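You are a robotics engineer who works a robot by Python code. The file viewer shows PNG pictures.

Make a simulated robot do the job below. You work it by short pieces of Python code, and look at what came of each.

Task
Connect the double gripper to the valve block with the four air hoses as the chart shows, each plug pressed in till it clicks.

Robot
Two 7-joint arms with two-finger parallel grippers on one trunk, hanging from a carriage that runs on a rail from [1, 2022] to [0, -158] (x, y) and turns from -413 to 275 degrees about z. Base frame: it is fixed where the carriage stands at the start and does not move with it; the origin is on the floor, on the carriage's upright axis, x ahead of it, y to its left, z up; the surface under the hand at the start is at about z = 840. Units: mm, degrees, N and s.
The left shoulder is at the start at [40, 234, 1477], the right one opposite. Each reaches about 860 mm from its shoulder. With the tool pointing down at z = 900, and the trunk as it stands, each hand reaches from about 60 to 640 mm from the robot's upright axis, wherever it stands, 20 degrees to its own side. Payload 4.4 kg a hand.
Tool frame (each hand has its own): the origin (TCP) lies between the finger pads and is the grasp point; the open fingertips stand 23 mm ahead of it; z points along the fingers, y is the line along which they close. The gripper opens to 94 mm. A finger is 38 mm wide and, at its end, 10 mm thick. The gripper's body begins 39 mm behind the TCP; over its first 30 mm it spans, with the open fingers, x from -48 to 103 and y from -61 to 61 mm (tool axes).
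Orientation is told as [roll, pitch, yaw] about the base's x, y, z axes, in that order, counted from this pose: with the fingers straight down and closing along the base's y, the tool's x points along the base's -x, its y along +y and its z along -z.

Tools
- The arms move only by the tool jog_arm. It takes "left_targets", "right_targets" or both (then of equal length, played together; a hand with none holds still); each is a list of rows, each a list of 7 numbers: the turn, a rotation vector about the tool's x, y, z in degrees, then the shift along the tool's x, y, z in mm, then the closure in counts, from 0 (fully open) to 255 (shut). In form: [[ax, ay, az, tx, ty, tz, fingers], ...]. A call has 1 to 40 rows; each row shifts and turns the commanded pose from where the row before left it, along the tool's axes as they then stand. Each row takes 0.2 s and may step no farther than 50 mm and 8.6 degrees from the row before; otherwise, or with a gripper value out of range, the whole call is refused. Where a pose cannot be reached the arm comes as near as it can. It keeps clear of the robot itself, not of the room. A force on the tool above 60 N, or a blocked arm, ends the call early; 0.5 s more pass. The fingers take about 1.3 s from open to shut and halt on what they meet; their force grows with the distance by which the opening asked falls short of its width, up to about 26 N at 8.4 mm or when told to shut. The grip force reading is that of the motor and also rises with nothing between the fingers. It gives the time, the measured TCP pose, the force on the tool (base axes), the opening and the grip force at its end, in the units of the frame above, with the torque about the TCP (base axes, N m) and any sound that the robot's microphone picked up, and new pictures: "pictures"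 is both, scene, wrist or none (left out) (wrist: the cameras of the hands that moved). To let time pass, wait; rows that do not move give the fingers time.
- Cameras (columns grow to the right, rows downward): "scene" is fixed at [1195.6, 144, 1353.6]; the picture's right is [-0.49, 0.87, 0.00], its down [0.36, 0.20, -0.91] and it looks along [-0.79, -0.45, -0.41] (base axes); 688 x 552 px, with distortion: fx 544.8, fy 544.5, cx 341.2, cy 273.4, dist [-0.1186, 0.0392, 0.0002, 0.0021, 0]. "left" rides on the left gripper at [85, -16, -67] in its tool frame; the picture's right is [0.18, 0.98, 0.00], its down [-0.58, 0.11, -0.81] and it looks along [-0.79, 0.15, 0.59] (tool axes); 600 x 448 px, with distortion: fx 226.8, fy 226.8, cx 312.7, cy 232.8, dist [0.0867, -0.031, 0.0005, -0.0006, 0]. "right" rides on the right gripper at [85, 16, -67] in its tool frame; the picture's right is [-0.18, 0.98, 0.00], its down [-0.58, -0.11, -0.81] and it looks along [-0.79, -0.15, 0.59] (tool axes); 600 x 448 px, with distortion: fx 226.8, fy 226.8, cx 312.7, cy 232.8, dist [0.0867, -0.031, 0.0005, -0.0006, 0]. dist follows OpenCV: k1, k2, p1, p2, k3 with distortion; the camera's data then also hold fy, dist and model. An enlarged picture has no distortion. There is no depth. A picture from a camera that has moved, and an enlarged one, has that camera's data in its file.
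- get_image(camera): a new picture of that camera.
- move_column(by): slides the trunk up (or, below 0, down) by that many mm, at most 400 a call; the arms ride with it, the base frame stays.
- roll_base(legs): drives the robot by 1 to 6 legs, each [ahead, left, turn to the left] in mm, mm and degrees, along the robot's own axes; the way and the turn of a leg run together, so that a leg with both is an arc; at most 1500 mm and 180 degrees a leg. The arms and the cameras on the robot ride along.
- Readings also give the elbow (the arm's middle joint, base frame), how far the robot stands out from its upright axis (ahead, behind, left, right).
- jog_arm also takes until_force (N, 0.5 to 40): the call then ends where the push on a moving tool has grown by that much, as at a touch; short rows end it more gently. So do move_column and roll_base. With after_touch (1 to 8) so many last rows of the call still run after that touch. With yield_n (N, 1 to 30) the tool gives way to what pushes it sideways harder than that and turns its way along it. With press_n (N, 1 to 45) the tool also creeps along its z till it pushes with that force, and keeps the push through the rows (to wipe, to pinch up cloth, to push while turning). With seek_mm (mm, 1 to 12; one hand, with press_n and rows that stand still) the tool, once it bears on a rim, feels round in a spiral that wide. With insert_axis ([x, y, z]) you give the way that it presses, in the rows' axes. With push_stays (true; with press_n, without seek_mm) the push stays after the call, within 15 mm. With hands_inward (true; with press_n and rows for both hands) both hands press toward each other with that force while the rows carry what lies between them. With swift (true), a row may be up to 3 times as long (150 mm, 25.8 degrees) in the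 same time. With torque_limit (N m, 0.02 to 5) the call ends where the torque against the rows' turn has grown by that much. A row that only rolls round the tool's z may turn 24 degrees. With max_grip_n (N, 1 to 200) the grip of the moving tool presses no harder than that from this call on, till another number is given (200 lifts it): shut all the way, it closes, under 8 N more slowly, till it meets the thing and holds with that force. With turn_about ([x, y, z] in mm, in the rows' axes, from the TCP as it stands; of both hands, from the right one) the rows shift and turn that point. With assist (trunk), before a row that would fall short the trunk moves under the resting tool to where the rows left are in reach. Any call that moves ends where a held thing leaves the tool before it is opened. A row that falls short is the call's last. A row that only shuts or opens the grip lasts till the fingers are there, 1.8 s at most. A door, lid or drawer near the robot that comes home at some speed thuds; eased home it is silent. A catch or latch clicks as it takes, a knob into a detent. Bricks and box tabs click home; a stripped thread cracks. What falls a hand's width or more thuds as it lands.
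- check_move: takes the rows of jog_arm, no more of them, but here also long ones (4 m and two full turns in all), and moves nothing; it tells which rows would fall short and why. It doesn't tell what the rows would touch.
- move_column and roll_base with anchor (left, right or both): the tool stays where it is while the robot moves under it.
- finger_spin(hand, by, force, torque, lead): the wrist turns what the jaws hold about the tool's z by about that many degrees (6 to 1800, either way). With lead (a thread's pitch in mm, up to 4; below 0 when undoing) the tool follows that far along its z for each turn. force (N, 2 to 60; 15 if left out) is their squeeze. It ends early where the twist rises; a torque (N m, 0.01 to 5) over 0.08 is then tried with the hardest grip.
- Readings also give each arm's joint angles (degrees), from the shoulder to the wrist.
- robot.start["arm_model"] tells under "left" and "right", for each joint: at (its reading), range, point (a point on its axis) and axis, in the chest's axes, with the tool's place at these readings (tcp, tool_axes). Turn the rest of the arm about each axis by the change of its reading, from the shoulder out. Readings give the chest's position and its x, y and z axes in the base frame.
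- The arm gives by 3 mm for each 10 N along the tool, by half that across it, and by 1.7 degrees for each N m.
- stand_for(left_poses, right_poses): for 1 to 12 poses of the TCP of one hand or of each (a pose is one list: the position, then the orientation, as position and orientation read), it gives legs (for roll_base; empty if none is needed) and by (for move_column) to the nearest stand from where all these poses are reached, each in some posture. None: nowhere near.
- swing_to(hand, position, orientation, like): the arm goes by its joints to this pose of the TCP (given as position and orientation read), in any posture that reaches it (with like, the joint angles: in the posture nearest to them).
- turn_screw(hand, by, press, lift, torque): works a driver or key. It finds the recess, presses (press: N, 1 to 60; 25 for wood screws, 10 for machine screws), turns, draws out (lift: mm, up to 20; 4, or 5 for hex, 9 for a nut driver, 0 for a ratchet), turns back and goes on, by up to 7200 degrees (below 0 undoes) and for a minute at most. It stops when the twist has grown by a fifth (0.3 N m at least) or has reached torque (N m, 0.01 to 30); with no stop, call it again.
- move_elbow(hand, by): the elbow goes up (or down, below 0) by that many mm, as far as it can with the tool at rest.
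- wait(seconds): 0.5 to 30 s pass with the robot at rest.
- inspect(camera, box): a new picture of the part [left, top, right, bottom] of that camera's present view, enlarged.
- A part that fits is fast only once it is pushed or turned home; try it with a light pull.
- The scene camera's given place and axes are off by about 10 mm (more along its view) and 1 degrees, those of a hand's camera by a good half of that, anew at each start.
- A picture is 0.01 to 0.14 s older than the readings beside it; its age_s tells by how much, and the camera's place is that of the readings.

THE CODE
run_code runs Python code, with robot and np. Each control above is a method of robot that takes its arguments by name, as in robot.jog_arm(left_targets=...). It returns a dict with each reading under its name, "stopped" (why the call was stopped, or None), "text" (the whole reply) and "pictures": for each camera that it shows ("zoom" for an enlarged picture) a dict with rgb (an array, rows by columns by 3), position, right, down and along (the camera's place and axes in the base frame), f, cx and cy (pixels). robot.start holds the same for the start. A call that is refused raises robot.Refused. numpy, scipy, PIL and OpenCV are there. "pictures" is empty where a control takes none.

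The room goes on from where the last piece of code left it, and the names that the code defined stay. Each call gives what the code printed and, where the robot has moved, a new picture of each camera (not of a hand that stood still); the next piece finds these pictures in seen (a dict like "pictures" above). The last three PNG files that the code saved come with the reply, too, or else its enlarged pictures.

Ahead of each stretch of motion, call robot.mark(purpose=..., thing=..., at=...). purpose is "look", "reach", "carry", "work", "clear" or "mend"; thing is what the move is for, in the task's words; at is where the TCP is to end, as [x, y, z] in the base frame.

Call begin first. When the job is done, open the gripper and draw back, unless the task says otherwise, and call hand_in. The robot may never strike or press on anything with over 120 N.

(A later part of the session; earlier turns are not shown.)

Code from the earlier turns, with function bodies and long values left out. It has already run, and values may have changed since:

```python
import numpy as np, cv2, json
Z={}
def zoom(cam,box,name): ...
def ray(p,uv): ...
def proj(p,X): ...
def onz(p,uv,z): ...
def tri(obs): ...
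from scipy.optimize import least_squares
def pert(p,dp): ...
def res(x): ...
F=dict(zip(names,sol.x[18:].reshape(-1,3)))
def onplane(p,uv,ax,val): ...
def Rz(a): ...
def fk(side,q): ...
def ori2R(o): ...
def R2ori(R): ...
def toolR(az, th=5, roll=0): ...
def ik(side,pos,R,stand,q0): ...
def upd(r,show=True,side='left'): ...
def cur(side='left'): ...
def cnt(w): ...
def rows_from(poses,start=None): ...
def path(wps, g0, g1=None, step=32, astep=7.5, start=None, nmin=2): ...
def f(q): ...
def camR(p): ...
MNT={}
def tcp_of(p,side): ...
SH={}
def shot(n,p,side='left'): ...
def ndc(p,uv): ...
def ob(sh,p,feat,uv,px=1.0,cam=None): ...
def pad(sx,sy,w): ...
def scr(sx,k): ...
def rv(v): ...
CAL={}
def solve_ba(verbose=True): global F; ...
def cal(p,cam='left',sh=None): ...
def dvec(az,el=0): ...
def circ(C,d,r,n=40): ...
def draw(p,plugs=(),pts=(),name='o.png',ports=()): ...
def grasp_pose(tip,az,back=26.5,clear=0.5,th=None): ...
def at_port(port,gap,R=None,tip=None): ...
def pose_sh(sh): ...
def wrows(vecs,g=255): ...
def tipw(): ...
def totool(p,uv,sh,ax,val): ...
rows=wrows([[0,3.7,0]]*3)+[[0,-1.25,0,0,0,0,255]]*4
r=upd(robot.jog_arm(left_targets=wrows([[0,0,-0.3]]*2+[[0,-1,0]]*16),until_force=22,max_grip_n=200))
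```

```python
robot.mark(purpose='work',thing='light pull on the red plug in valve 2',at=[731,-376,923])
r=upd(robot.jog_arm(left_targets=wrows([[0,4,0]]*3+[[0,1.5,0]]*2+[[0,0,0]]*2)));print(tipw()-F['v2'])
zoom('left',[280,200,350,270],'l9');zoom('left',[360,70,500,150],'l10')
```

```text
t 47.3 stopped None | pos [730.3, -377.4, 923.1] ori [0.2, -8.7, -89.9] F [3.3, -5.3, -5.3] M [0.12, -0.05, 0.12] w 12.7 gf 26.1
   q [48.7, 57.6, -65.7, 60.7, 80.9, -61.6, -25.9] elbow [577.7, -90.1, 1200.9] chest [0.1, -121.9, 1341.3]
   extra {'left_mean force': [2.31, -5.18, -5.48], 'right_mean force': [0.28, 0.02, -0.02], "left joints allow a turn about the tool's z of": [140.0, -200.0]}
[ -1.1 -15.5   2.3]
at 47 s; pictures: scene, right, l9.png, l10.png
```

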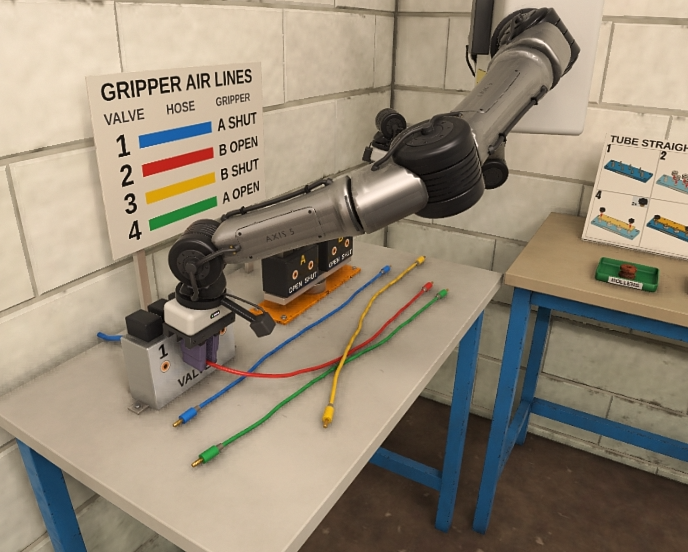

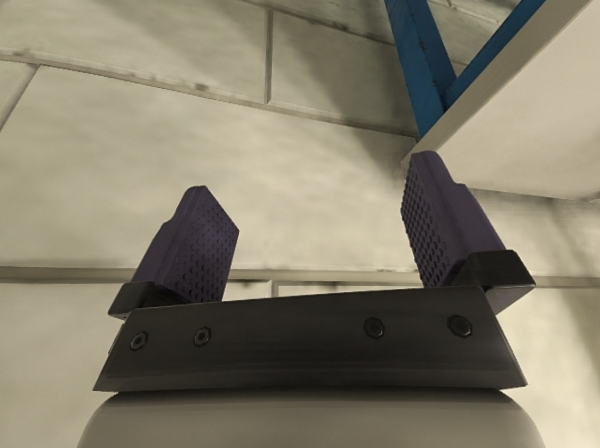

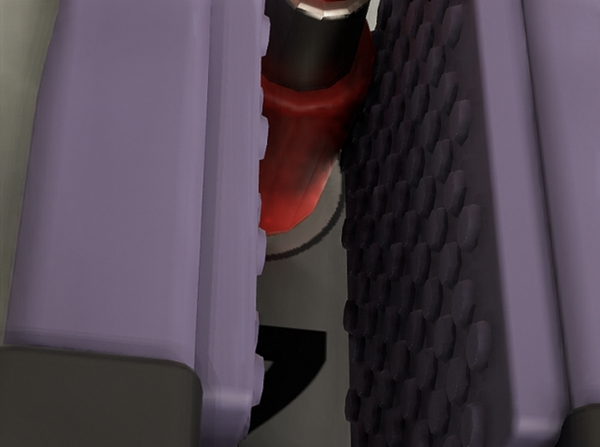

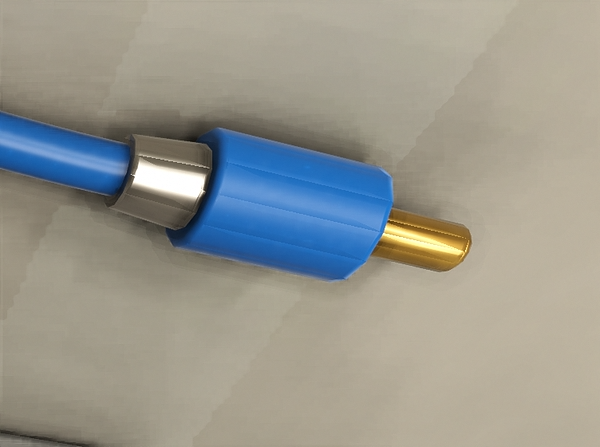

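```python
shot('L10',Z['l10']);C=cal(Z['l10'],'left')
bt=onz(C,(459,247),847);be=onz(C,(122,172),847);print(bt,be,F['blue_tip'],np.degrees(np.arctan2(*(bt-be)[1::-1])))
draw(C,[(F['blue_tip'],dvec(-1.5))],name='o1.png')
for nm,rd in [('L0',robot.start['left_position']),('L2',[571.1,-129.8,994.2]),('L3',[677.4,-310.6,909.1]),('L5',[693.7,-316.7,864.7]),('L6',[731.4,-345.1,926.3]),('L10',r['left_position'])]:
    print(nm,SH[nm][2].T@(np.array(rd)-SH[nm][1]))
def boxpts(lo,hi,n=9):
    g=np.stack(np.meshgrid(*[np.linspace(a,b,n*3) for a,b in zip(lo,hi)]),-1).reshape(-1,3)
    m=((g==np.array(lo))|(g==np.array(hi))).any(1);return g[m]
HAND=np.vstack([boxpts((-27,-48,-60),(27,48,-39)),boxpts((-29,-48,-90),(29,48,-60)),boxpts((-51,-17,-84),(-29,17,-44)),boxpts((75,-33,-95),(110,0,-53))])
def dbox(P,lo,hi): return np.linalg.norm(np.maximum(0,np.maximum(np.array(lo)-P,P-np.array(hi))),axis=1).min()
def dplug(P,port):
    c=F[port];rad=np.hypot(P[:,0]-c[0],P[:,2]-c[2]);s=P[:,1]-c[1];out=[]
    for s0,s1,rr in [(0,24.5,7),(24.5,35,4),(35,60,2.5)]: out.append(np.hypot(np.maximum(0,rad-rr),np.maximum(0,np.maximum(s0-s,s-s1))).min())
    return min(out)
def clear(p,R,ports=('v2',)):
    P=p+HAND@R.T;return [round(float(x),1) for x in [dbox(P,(622,-480,840),(798.5,-409.5,949.5)),dbox(P,(630,-468,949),(786,-422.5,975))]+[dplug(P,k) for k in ports]]
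ZT=839.9
for th in (1,2,3,4):
  for az in (-2,2):
    for back in (26,24.5):
        Pg,Rg=grasp_pose(F['blue_tip'],-1.5,back,0.2,th);Pg[1]+=7;print(th,az,back,Pg,clear(Pg,toolR(az,th)))
```

```text
[ 814.6 -358.   847. ] [ 764.9 -357.5  847. ] [ 815.7 -358.8  847.1] -0.4720861879428808
L0 [ 0. -0. -0.]
L2 [-0.6 -0.3 -0.7]
L3 [ 1.5  0.2 -0.2]
L5 [-0.4  0.8  1.1]
L6 [ 1.6  0.  -1.4]
L10 [-0.1  0.4  1.1]
1 -2 26 [ 770.3 -350.7  863.4] [9.9, 23.3, 2.4]
1 -2 24.5 [ 771.8 -350.7  863.4] [9.9, 23.3, 3.9]
1 2 26 [ 770.3 -350.7  863.4] [9.8, 22.8, 5.2]
1 2 24.5 [ 771.8 -350.7  863.4] [9.8, 22.8, 6.7]
2 -2 26 [ 769.9 -350.6  863.7] [10.0, 23.3, 1.3]
2 -2 24.5 [ 771.4 -350.7  863.7] [9.9, 23.3, 2.7]
2 2 26 [ 769.9 -350.6  863.7] [9.8, 22.8, 4.1]
2 2 24.5 [ 771.4 -350.7  863.7] [9.7, 22.7, 5.6]
3 -2 26 [ 769.6 -350.6  864.1] [10.0, 23.3, 0.1]
3 -2 24.5 [ 771.1 -350.7  864.1] [10.0, 23.3, 1.6]
3 2 26 [ 769.6 -350.6  864.1] [9.7, 22.7, 2.9]
3 2 24.5 [ 771.1 -350.7  864.1] [9.7, 22.7, 4.4]
4 -2 26 [ 769.2 -350.6  864.4] [10.0, 23.3, 0.0]
4 -2 24.5 [ 770.7 -350.7  864.4] [10.0, 23.3, 0.5]
4 2 26 [ 769.2 -350.6  864.4] [9.7, 22.7, 1.8]
4 2 24.5 [ 770.7 -350.7  864.4] [9.6, 22.6, 3.3]
at 47 s; pictures: o1.png
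```

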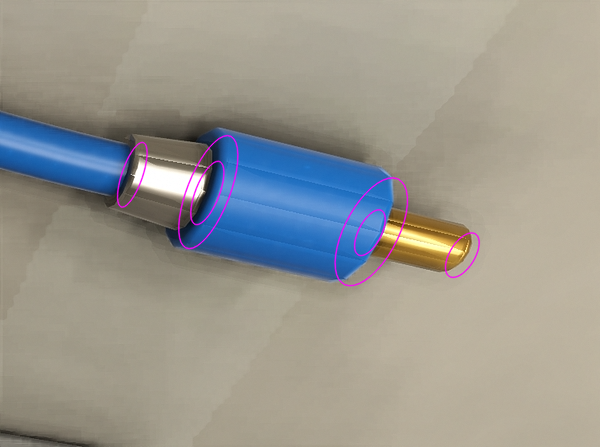

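```python
p,R=cur()
robot.mark(purpose='clear',thing='red plug in valve 2',at=[733,-366,950])
rows=[[0,0,0,0,0,0,cnt(30)]]
r=robot.jog_arm(left_targets=rows);upd(r,False)
Pg=np.array([770.3,-350.7,863.6]);Rg=toolR(3,2)
robot.mark(purpose='reach',thing='blue hose plug, valve end',at=Pg.round().tolist())
p,R=cur()
wps=[(p+[0,8,24],toolR(-88,8)),([756,-352,950],toolR(-42,4)),([772,-349,925],toolR(0,2)),(Pg+[0.5,0,19],Rg)]
rows=path(wps,cnt(30),cnt(36),step=16,astep=7.5)
def sim(rows,start=None):
    p,R=start or cur();out=[]
    for x in rows: p=p+R@np.array(x[3:6]);R=R@rv(x[:3]);out.append((p,R))
    return out
print([clear(*x) for x in sim(rows)])
r=upd(robot.jog_arm(left_targets=rows))
zoom('left',[230,130,400,260],'l11');zoom('scene',[135,350,235,430],'s11')
```

```text
[[25.8, 6.3, 55.8], [38.0, 18.7, 68.7], [43.4, 24.5, 75.1], [43.3, 25.7, 76.6], [43.2, 27.1, 77.3], [43.0, 28.0, 77.4], [42.6, 26.7, 77.2], [42.1, 25.4, 76.7], [41.6, 24.2, 76.0], [39.9, 22.9, 74.1], [36.6, 21.3, 70.4], [32.0, 20.5, 65.4], [26.6, 21.7, 59.5], [21.2, 24.8, 53.4], [13.7, 25.0, 44.8], [10.8, 23.7, 29.5], [9.8, 22.7, 17.9], [9.2, 22.2, 12.4]]
t 52.9 stopped None | pos [770.6, -347.1, 884.5] ori [0.0, -1.9, 2.5] F [-1.2, -0.1, -0.1] M [-0.01, -0.01, 0.02] w 35.5 gf 0.1
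   q [48.7, 49.6, -62.3, 41.0, 75.2, -66.3, 55.6] elbow [560.2, -130.5, 1178.4] chest [0.3, -120.0, 1340.8]
   extra {"left joints allow a turn about the tool's z of": [220.0, -120.0]}
at 53 s; pictures: scene, left, l11.png, s11.png
```

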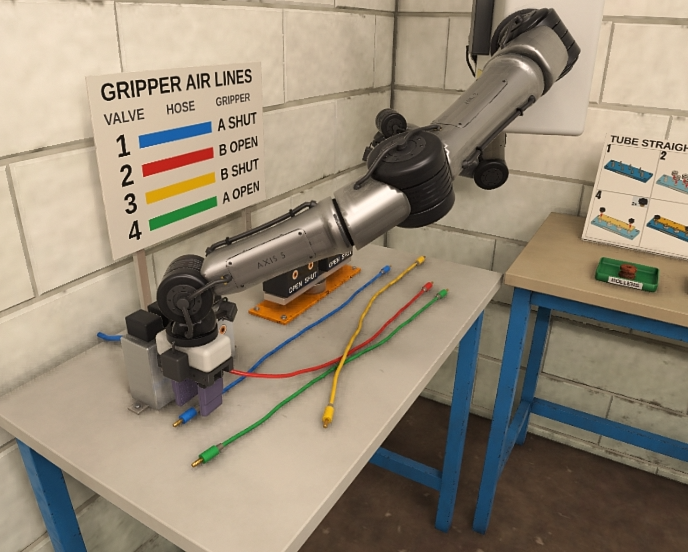

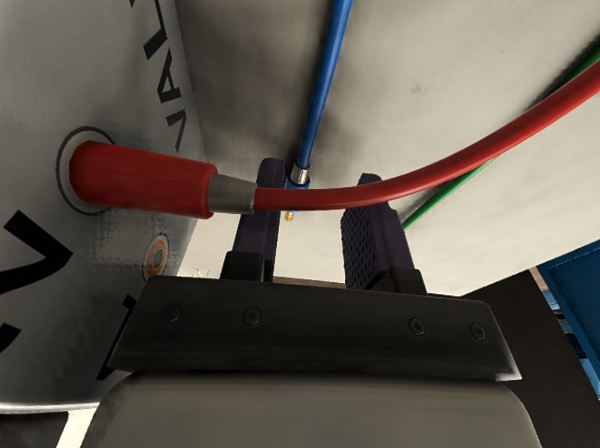

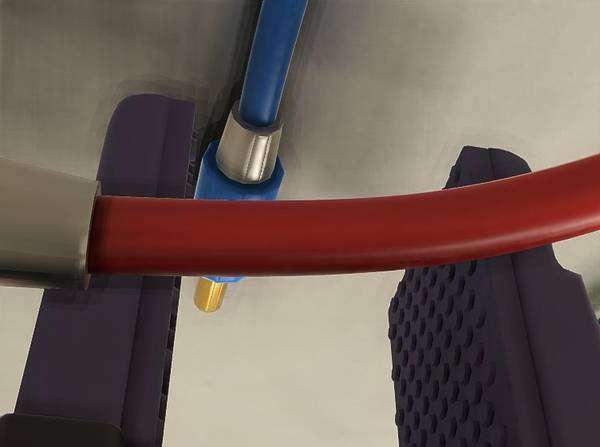

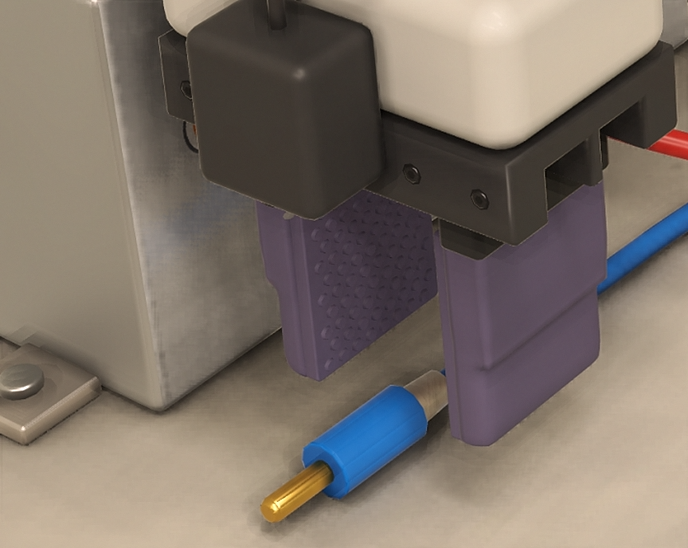

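```python
p,R=cur();dv=Pg-p
r=upd(robot.jog_arm(left_targets=wrows([[dv[0]/2,dv[1]/2,-4]]*2+[[0,0,(dv[2]+11)/3]]*3+[[0,0,-1]]*3,cnt(36)),until_force=4))
zoom('scene',[135,350,235,430],'s12')
if r['stopped'] is None and abs(r['left_wrist_force'][2])<4:
    r=upd(robot.jog_arm(left_targets=[[0,0,0,0,0,0,255]]*2))
zoom('left',[230,130,400,260],'l13');zoom('scene',[135,350,235,430],'s13')
```

```text
t 54.9 stopped None | pos [771.1, -350.4, 864.7] ori [-0.1, -1.9, 3.1] F [1.0, -0.2, -0.6] M [0.0, -0.02, 0.02] w 35.5 gf 0.1
   q [49.0, 45.6, -61.7, 33.4, 75.3, -64.3, 52.0] elbow [547.8, -149.9, 1164.6] chest [0.4, -119.8, 1340.8]
   extra {"left joints allow a turn about the tool's z of": [220.0, -120.0]}
t 56.0 stopped None | pos [771.5, -349.9, 864.3] ori [0.0, -1.9, 3.1] F [-0.6, 1.1, 2.3] M [0.02, 0.01, -0.02] w 12.9 gf 26.2
   q [49.0, 45.5, -61.7, 33.1, 75.3, -64.3, 51.8] elbow [547.8, -149.9, 1164.6] chest [0.5, -119.8, 1340.8]
   extra {'left_mean force': [-0.14, 0.7, 1.61], 'right_mean force': [0.0, -0.11, 0.17], "left joints allow a turn about the tool's z of": [220.0, -120.0]}
at 56 s; pictures: scene, left, s12.png, l13.png, s13.png
```

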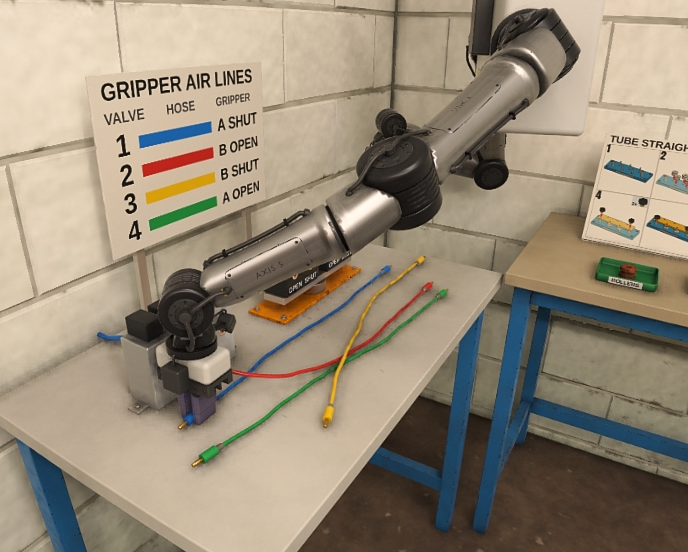

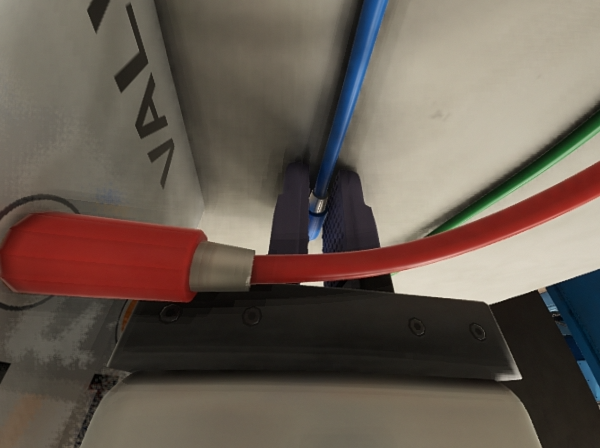

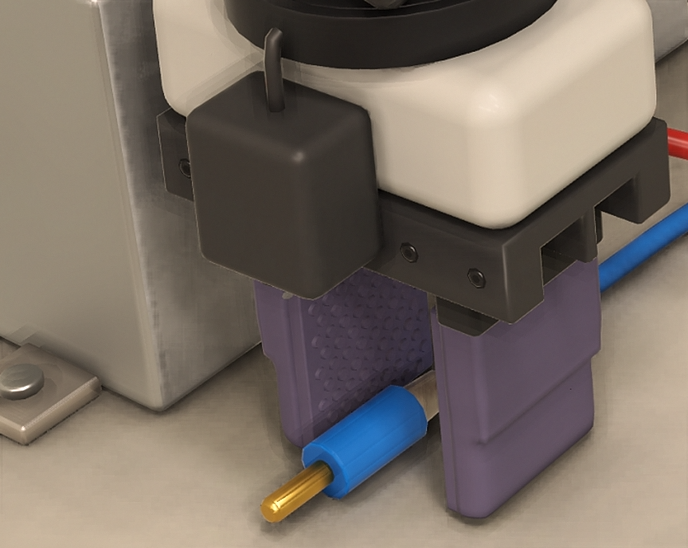

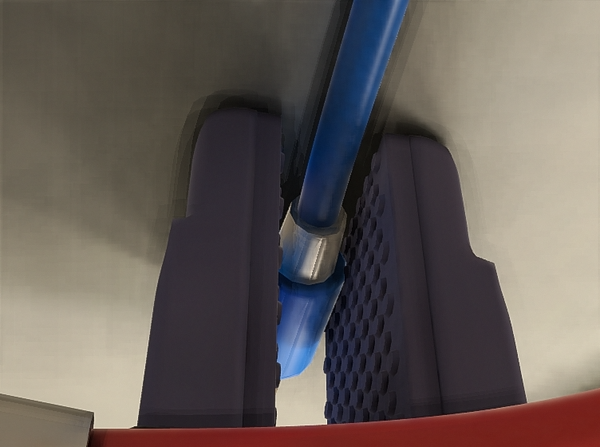

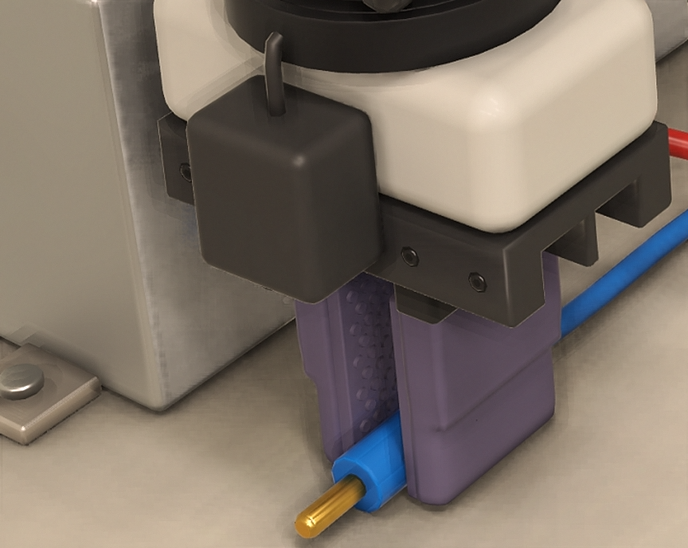

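```python
def fitshot(name,lp,lobs=(),sp=None,sobs=()):
    # refine one hand pose from ports in the hand picture and rail screws in the scene picture
    shot(name,lp);_,t,R=SH[name];g=CAL['g'];dm=CAL['dm']['left'];Mp=MNT['left'][0]+dm[:3];MR=rv(dm[3:])@MNT['left'][1];C=cal(sp,'scene') if sp is not None else None
    def res(x):
        tt=t+x[:3];RR=rv(x[3:])@R;out=[x[:3]/0.8,x[3:]/0.15]
        for P_,n,uv in lobs:
            cc=(RR@MR).T@(F[n]-tt-RR@Mp);out.append((cc[:2]/cc[2]-ndc(P_,uv))/0.002)
        for (sx,k),uv in sobs:
            out.append((proj(C,tt+RR@np.array([sx*g[3],np.sign(k)*g[3+abs(k)],g[6]]))[0]-uv)/C['f']/0.0005)
        return np.concatenate(out)
    s=least_squares(res,np.zeros(6));CAL['dsh'][name]=s.x;print(name,'corr',s.x.round(2).tolist(),'res',s.fun[6:].round(1));return pose_sh(name)
p13,R13=fitshot('L13',Z['l13'],(),Z['s13'],[((-1,2),(478,282)),((-1,1),(409,256)),((-1,-2),(186,173))])
TIP=totool(cal(Z['s13'],'scene'),(307,525),'L13',1,0);print('TIP',TIP,p13+R13@TIP)
RI=toolR(-90,4);Pp=at_port('v1',16);p,R=cur()
rows=path([(p+[3,6,17],toolR(-4,2)),([778,-335,888],toolR(-50,2)),([776,-340,903],toolR(-84,3.5)),(Pp,RI)],255,step=14,astep=7)
print(Pp,[clear(*x) for x in sim(rows)],[(x[0]+x[1]@TIP)[1].round() for x in sim(rows)])
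robot.mark(purpose='carry',thing='blue hose plug to valve 1',at=Pp.round().tolist())
r=upd(robot.jog_arm(left_targets=rows))
zoom('left',[100,130,450,290],'l14');zoom('scene',[145,330,225,394],'s14')
```

```text
L13 corr [1.22, -0.78, -0.12, 0.03, 0.04, 0.04] res [-0.5 -0.1  0.2  0.2  1.1 -0.3]
TIP [-41.8   0.   17.4] [ 814.4 -348.5  847.6]
[ 773.8 -350.   920.4] [[12.5, 25.5, 6.5], [15.5, 28.9, 9.5], [15.6, 29.6, 10.0], [15.7, 29.0, 10.7], [16.2, 29.3, 12.9], [17.2, 30.2, 14.7], [18.6, 31.6, 15.5], [20.3, 33.3, 16.2], [22.3, 35.3, 17.4], [24.5, 37.8, 19.1], [22.9, 36.3, 21.2], [21.6, 35.0, 23.8], [20.6, 33.9, 26.6], [20.0, 33.0, 31.3], [18.8, 31.1, 38.0], [19.5, 26.9, 45.2], [21.7, 24.7, 49.3]] [np.float64(-347.0), np.float64(-347.0), np.float64(-349.0), np.float64(-351.0), np.float64(-354.0), np.float64(-357.0), np.float64(-360.0), np.float64(-363.0), np.float64(-366.0), np.float64(-370.0), np.float64(-373.0), np.float64(-376.0), np.float64(-379.0), np.float64(-381.0), np.float64(-385.0), np.float64(-390.0), np.float64(-393.0)]
t 59.8 stopped None | pos [772.4, -350.9, 919.4] ori [-0.1, -4.0, -90.0] F [-0.8, -0.5, -0.3] M [0.01, 0.01, 0.04] w 12.9 gf 26.2
   q [50.8, 54.5, -64.6, 47.5, 81.5, -66.6, -36.3] elbow [571.6, -107.5, 1197.0] chest [0.3, -119.9, 1341.1]
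   extra {"left joints allow a turn about the tool's z of": [130.0, -210.0]}
at 60 s; pictures: scene, left, l14.png, s14.png
```

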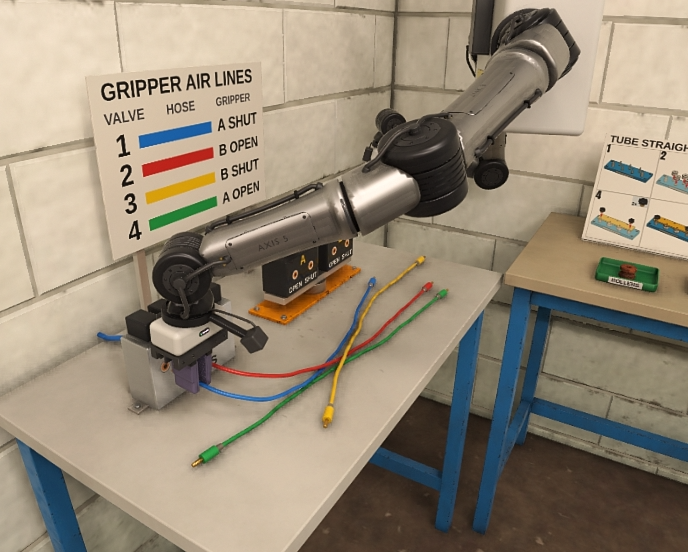

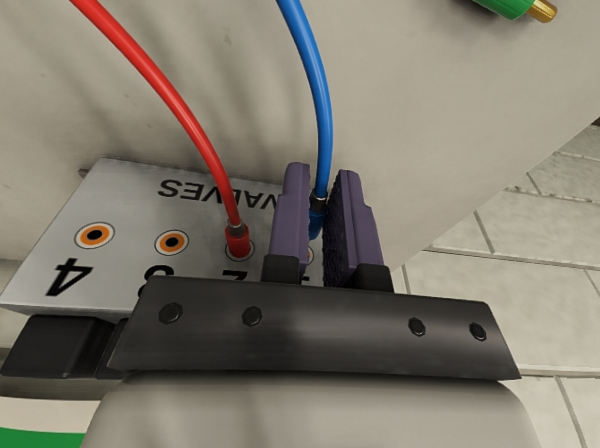

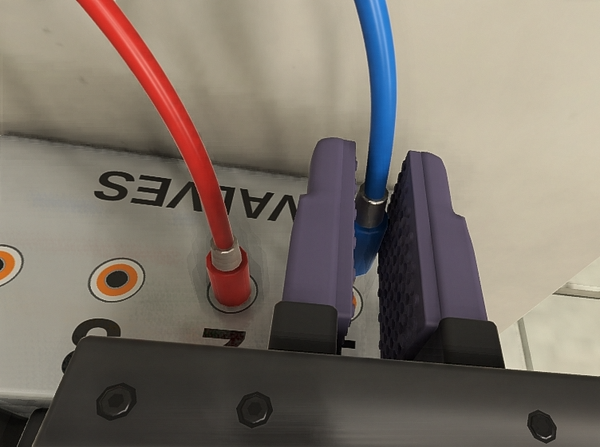

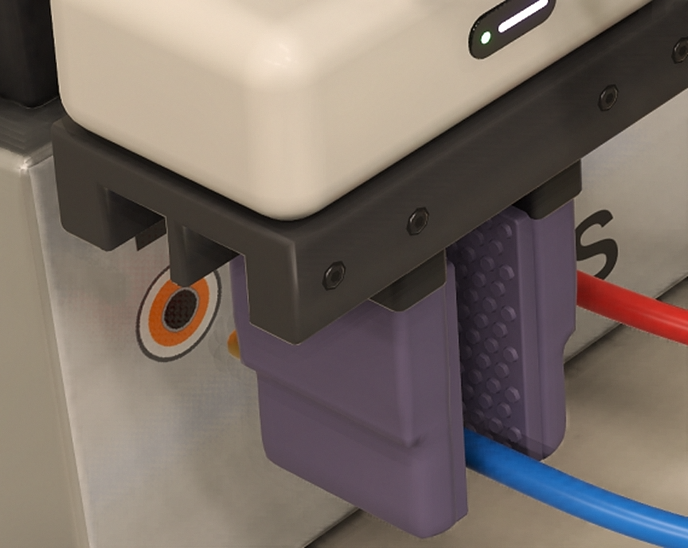

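```python
zoom('left',[60,200,210,290],'l14b')
p14,R14=fitshot('L14',Z['l14'],[(Z['l14'],'v3',(116,279))],Z['s14'],[((1,2),(334,274)),((1,1),(417,221)),((1,-1),(608,98)),((1,-2),(681,49))])
tw=p14+R14@TIP;print(tw,F['v1']-tw)
zoom('scene',[158,358,182,378],'s15')
draw(cal(Z['s15'],'scene'),[(tw,dvec(-90,2))],ports=[F['v1']],name='o1.png');draw(cal(Z['l14'],'left','L14'),[(tw,dvec(-90,2))],ports=[F['v1'],F['v2'],F['v3'],F['v4']],name='o2.png')
```

```text
L14 corr [1.36, -1.05, -0.18, 0.05, -0.03, 0.02] res [ 0.3 -0.2 -0.1  0.5  0.3 -0.2  0.1 -0.4  0.3  0.2]
[ 773.9 -394.9  905.4] [ -0.1 -14.1   0.5]
at 60 s; pictures: s15.png, o1.png, o2.png
```

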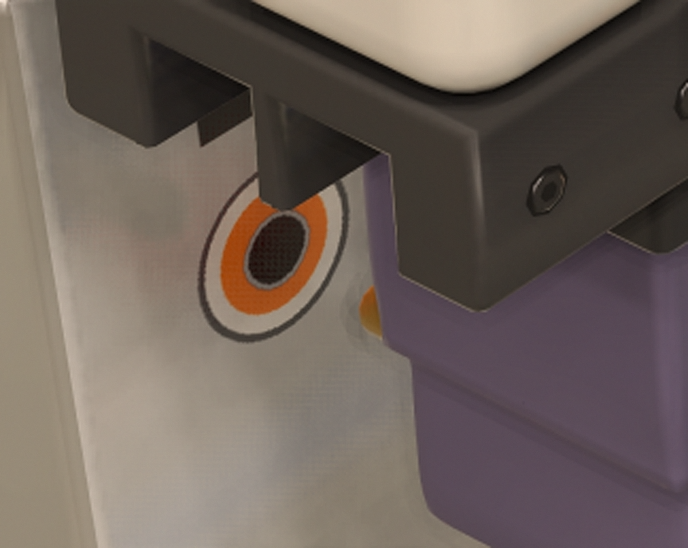

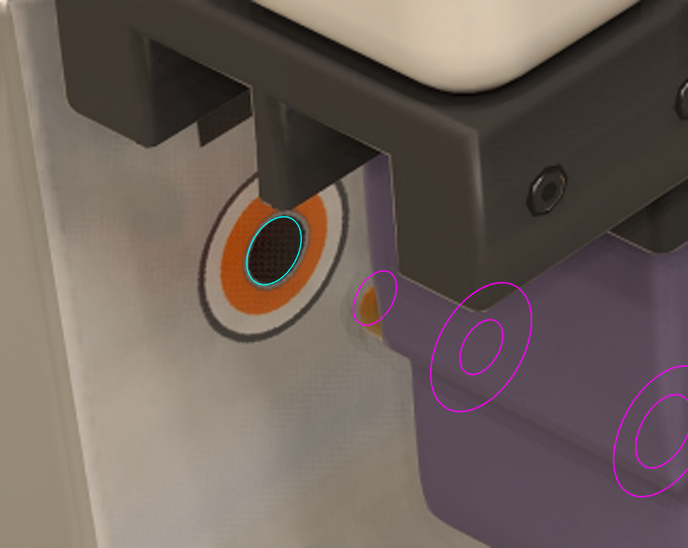

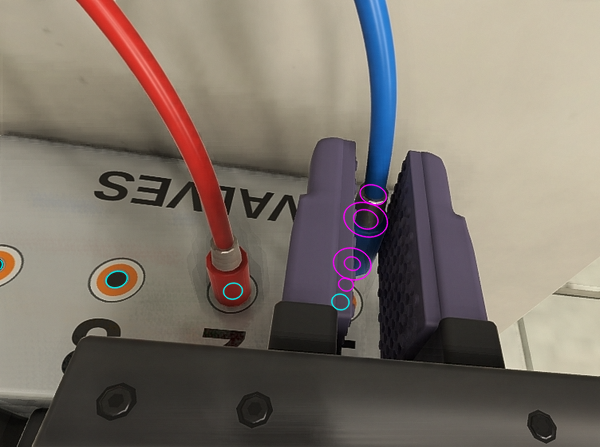

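```python
TIP=TIP+[0.5,0,1.0]
robot.mark(purpose='work',thing='press blue plug into valve 1',at=at_port('v1',-14.5,toolR(-90,12)).round().tolist())
r=upd(robot.jog_arm(left_targets=wrows([[0,-4,0.65]]*2+[[0,-4,0]]+[[0,-1.5,0]]*8),until_force=9));print(tipw()-F['v1'])
zoom('left',[280,200,350,270],'l9');zoom('scene',[145,330,225,394],'s10')
```

```text
t 62.5 stopped None | pos [773.8, -374.2, 921.3] ori [-0.2, -3.9, -90.1] F [-3.2, 3.2, 2.0] M [-0.08, 0.03, -0.07] w 12.9 gf 26.4
   q [53.3, 50.5, -64.4, 42.0, 80.4, -67.7, -37.9] elbow [564.5, -137.1, 1197.1] chest [0.2, -119.6, 1341.2]
   extra {"left joints allow a turn about the tool's z of": [130.0, -210.0]}
[-0.1 -7.7 -0.2]
at 62 s; pictures: scene, left, l9.png, s10.png
```

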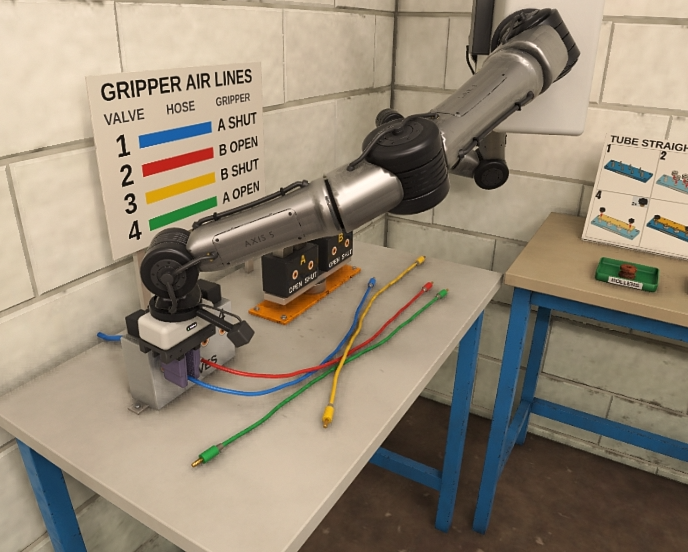

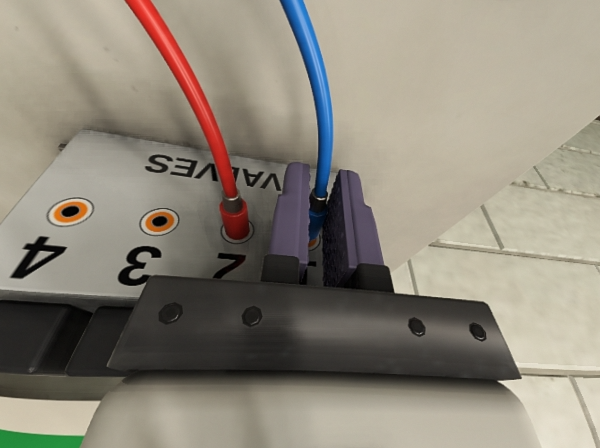

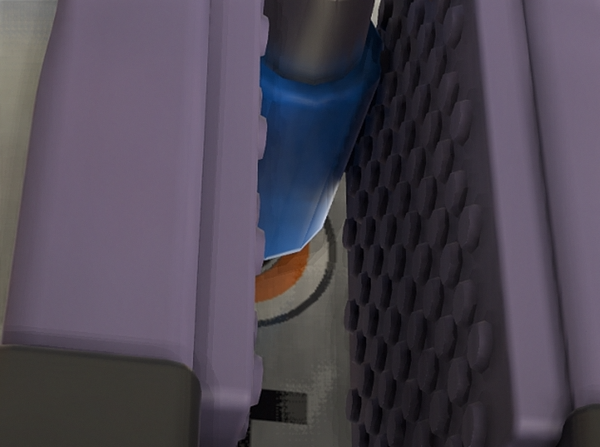

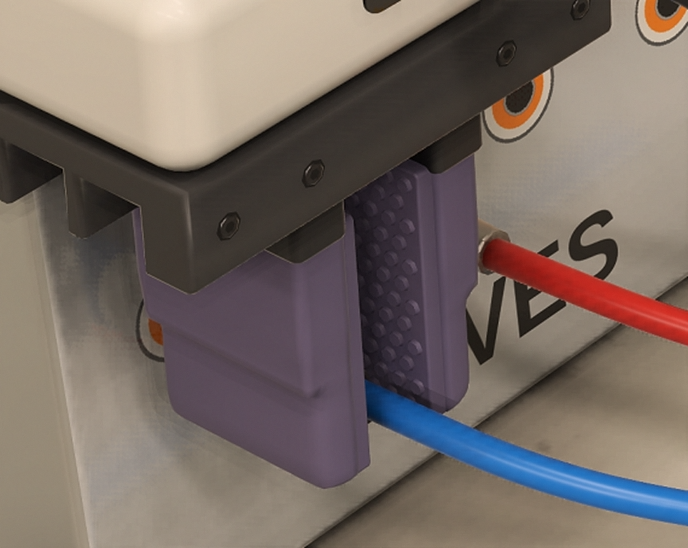

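```python
p,R=cur();rows=[]
for i in range(5):
    rows.append([0,-1.7,0]+[round(float(v),3) for v in R.T@np.array([-0.12,-0.3,0.1])]+[255]);R=R@rv([0,-1.7,0])
r=upd(robot.jog_arm(left_targets=rows,turn_about=[-11,0,17],max_grip_n=7))
r=upd(robot.jog_arm(left_targets=wrows([[0,0,0]]+[[0,-1,0]]*15),until_force=20,max_grip_n=200))
zoom('left',[280,200,350,270],'l9');zoom('scene',[145,330,225,394],'s10')
```

```text
t 63.7 stopped None | pos [773.6, -373.3, 918.1] ori [-0.1, -11.8, -90.1] F [0.0, 4.4, -2.2] M [0.16, 0.02, 0.07] w 13.4 gf 8.0
   q [49.1, 53.4, -60.6, 46.5, 84.4, -61.3, -39.5] elbow [568.0, -109.7, 1194.3] chest [-0.2, -119.6, 1341.5]
   extra {"left joints allow a turn about the tool's z of": [130.0, -210.0]}
t 67.3 stopped None | pos [772.9, -379.6, 920.2] ori [-0.1, -11.3, -90.2] F [-4.1, 18.7, 2.2] M [0.3, 0.03, -0.09] w 12.6 gf 26.2
   q [50.5, 51.8, -60.7, 44.2, 83.4, -62.2, -39.9] elbow [565.6, -126.2, 1192.3] chest [0.8, -117.7, 1342.0]
   extra {"left joints allow a turn about the tool's z of": [130.0, -210.0], 'heard': 'snap'}
at 67 s; pictures: scene, right, left, l9.png, s10.png
```

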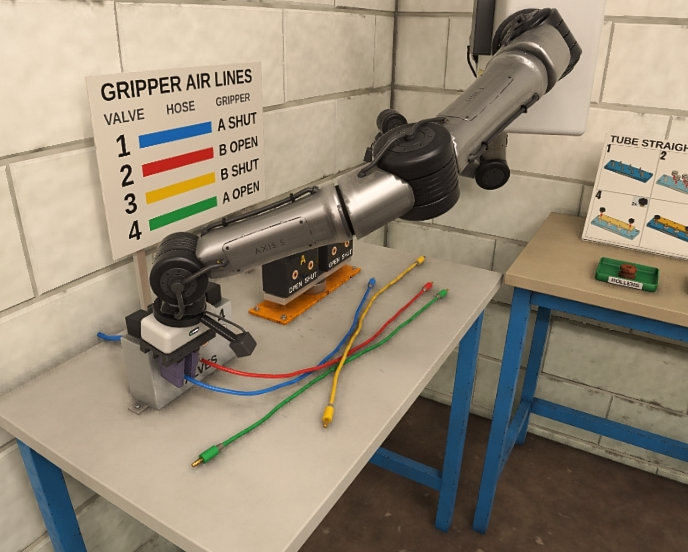

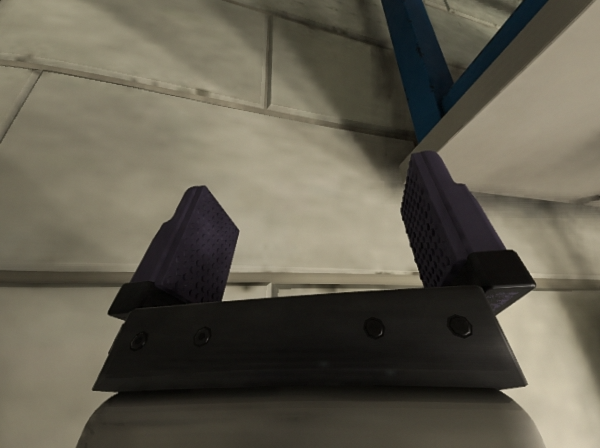

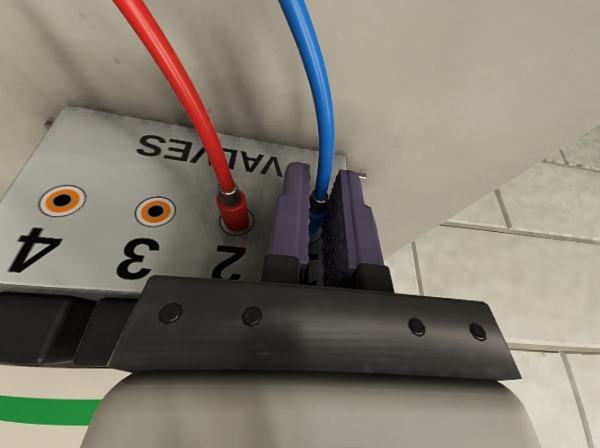

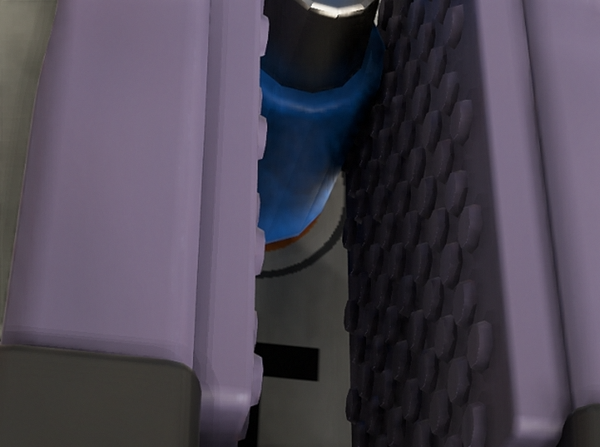

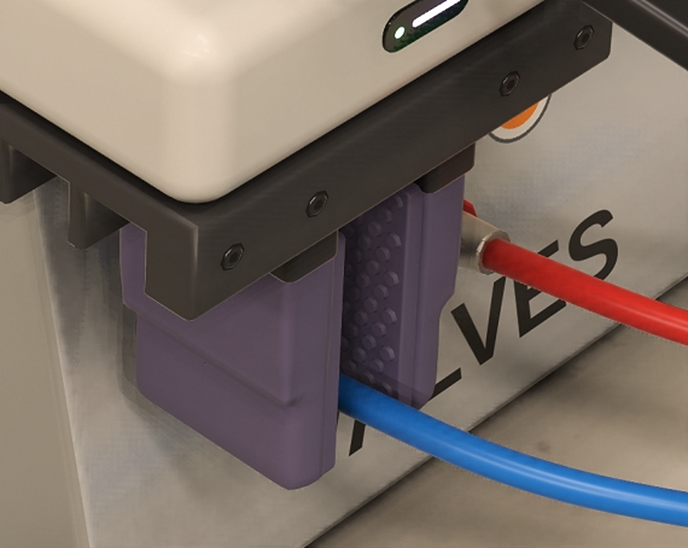

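```python
robot.mark(purpose='work',thing='light pull on the blue plug in valve 1',at=[773,-379,919])
r=upd(robot.jog_arm(left_targets=wrows([[0,4,-0.3]]*3+[[0,1.3,0]]*2+[[0,0,0]]*2)))
zoom('left',[280,200,350,270],'l9');zoom('scene',[180,425,245,477],'s16');zoom('scene',[300,240,470,440],'s17')
```

```text
t 68.7 stopped None | pos [772.4, -379.3, 919.9] ori [0.3, -12.5, -90.0] F [3.6, -5.1, -3.0] M [0.18, -0.02, 0.19] w 12.6 gf 26.2
   q [49.0, 53.1, -60.1, 46.5, 83.9, -60.8, -39.2] elbow [568.4, -109.9, 1190.2] chest [1.1, -120.9, 1340.4]
   extra {'left_mean force': [3.48, -4.91, -3.23], 'right_mean force': [0.11, -0.03, -0.09], "left joints allow a turn about the tool's z of": [130.0, -210.0]}
at 69 s; pictures: scene, right, l9.png, s16.png, s17.png
```

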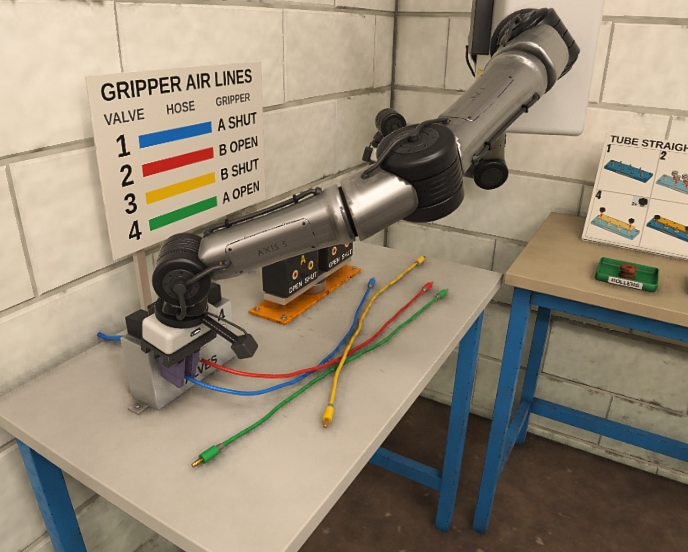

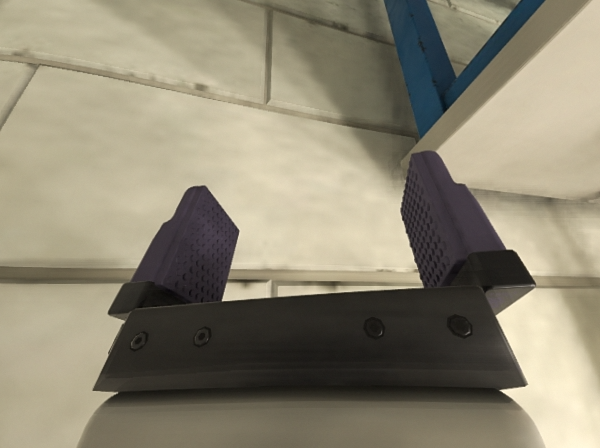

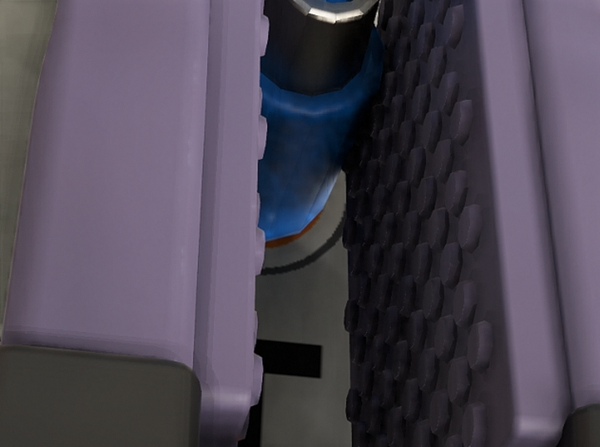

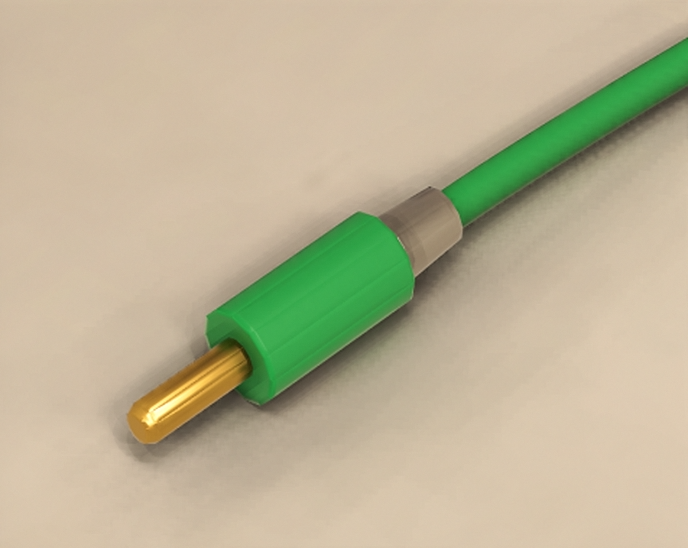

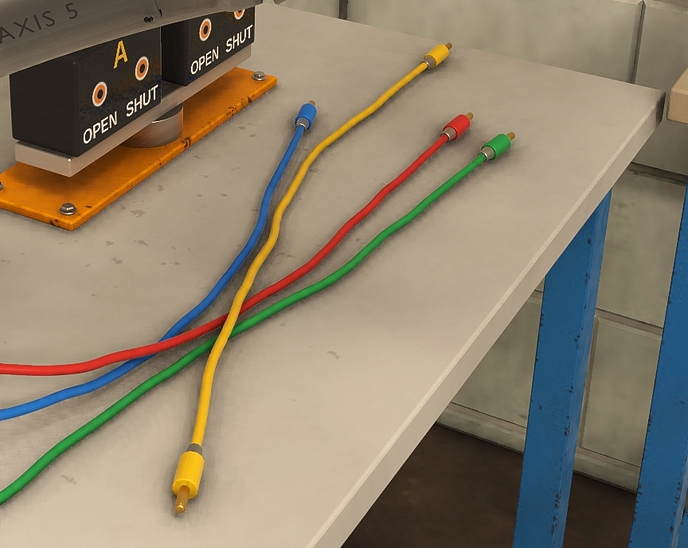

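```python
def plug_from(C,ut,ue,z=846.8):
    t=onz(C,ut,z);e=onz(C,ue,z);az=float(np.degrees(np.arctan2(*(t-e)[1::-1])));print('tip',t,'az',round(az,1),'len',np.linalg.norm(t-e).round(1));return t,az
gt,gaz=plug_from(cal(Z['s16'],'scene'),(146,425),(440,212))
Pg,Rg=grasp_pose(gt,gaz,28,0.2,7);print(Pg)
robot.mark(purpose='clear',thing='blue plug in valve 1',at=[774,-368,945])
upd(robot.jog_arm(left_targets=[[0,0,0,0,0,0,cnt(28)]]),False)
robot.mark(purpose='reach',thing='green hose plug, valve end',at=Pg.round().tolist())
p,R=cur()
rows=path([(p+[0,10,22],toolR(-89,11)),([795,-315,940],toolR(-45,9)),(Pg+[-2,0,26],Rg)],cnt(28),step=20,astep=7.5)
print([clear(*x,ports=('v1','v2')) for x in sim(rows)],robot.check_move(left_targets=rows)['text'])
r=upd(robot.jog_arm(left_targets=rows))
zoom('left',[240,130,390,242],'l17');zoom('scene',[165,395,265,475],'s18')
```

```text
tip [ 857.5 -280.8  846.8] az -6.8 len 49.0
[ 808.2 -274.9  865.2]
[[25.5, 7.6, 51.3, 51.0], [38.5, 20.2, 65.2, 65.0], [41.8, 25.0, 68.7, 67.9], [43.4, 30.0, 70.2, 68.6], [45.4, 36.4, 71.4, 68.9], [48.0, 44.1, 72.0, 69.0], [51.1, 51.8, 72.2, 69.3], [54.6, 56.7, 71.9, 69.8], [58.4, 61.9, 70.9, 69.9], [61.2, 67.5, 66.1, 67.0], [64.2, 74.8, 58.6, 61.8], [69.2, 83.6, 49.8, 55.9], [77.6, 93.1, 41.2, 51.4], [83.8, 98.6, 36.6, 50.2], [86.5, 100.9, 34.9, 50.3]] every row is in reach
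t 73.8 stopped None | pos [807.7, -271.1, 891.7] ori [-0.2, -6.9, -7.0] F [-0.2, 0.3, -0.9] M [0.0, -0.02, -0.01] w 27.6 gf 0.1
   q [41.9, 59.4, -60.0, 48.6, 76.2, -60.2, 44.9] elbow [573.7, -65.2, 1191.0] chest [0.4, -120.6, 1340.4]
   extra {"left joints allow a turn about the tool's z of": [210.0, -130.0]}
at 74 s; pictures: scene, left, l17.png, s18.png
```

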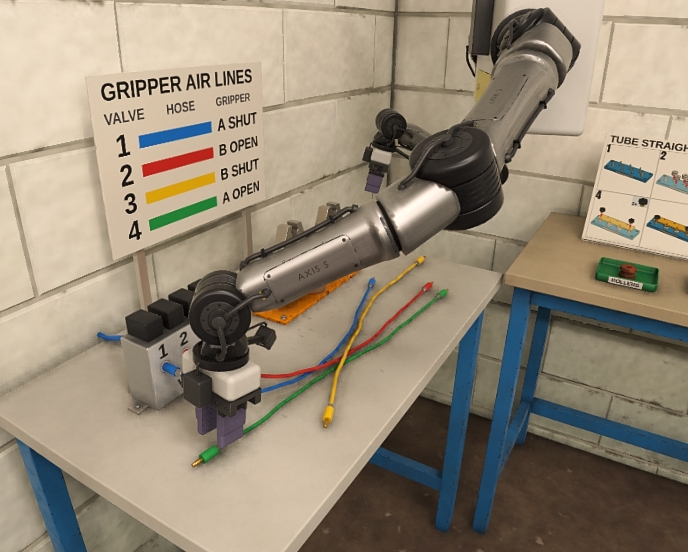

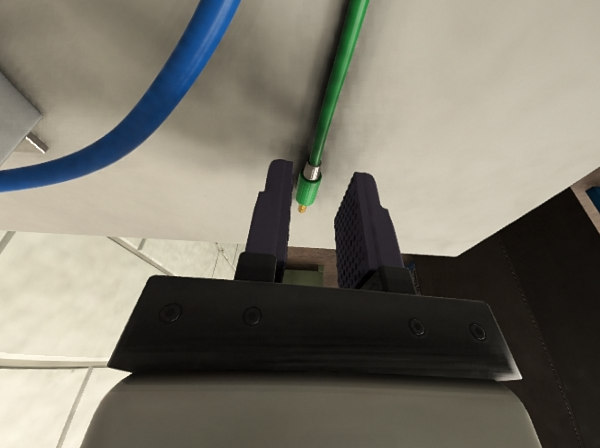

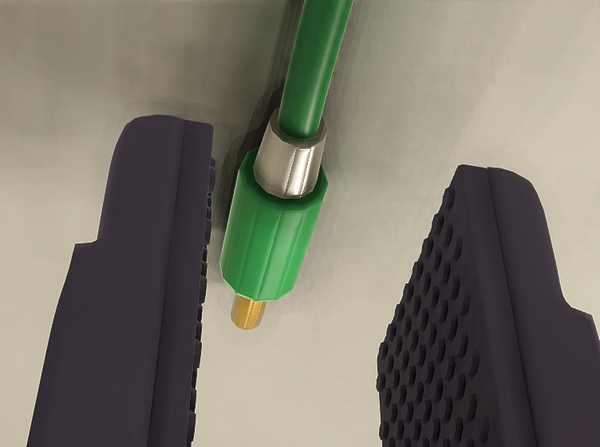

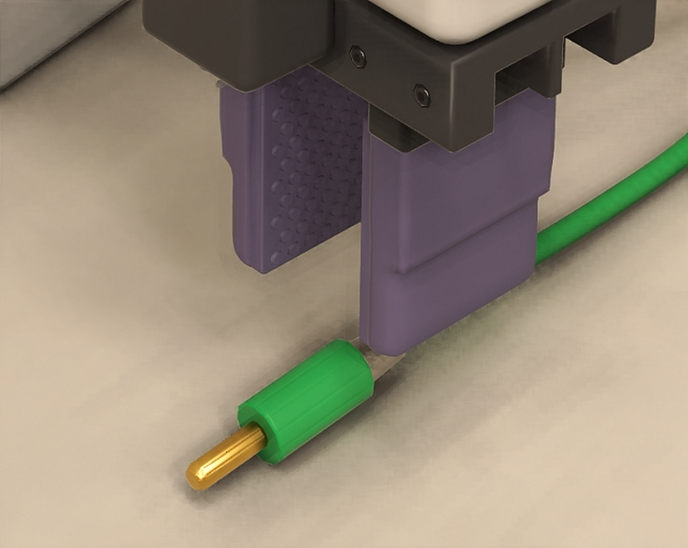

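```python
p17,R17=fitshot('L17',Z['l17'],(),Z['s18'],[((-1,2),(423,95)),((-1,1),(358,56))])
C=cal(Z['l17'],'left','L17');CS=cal(Z['s18'],'scene')
t1,a1=plug_from(C,(245,315),(299,128));t2,e2=tri([(C,(245,315)),(CS,(196,477))]);print(t2,e2,p17,cur()[0])
draw(C,[(t2,dvec(-6.5))],name='o1.png');draw(CS,[(t2,dvec(-6.5))],name='o2.png')
```

```text
L17 corr [0.0, -0.14, 0.15, 0.0, -0.0, -0.0] res [-0.2 -0.1  0.2  0.2]
tip [ 857.1 -280.4  846.8] az -8.1 len 48.2
[ 857.5 -280.8  846.8] [0.5, 0.5] [ 808.1 -271.6  891.4] [ 807.7 -271.1  891.7]
at 74 s; pictures: o1.png, o2.png
```

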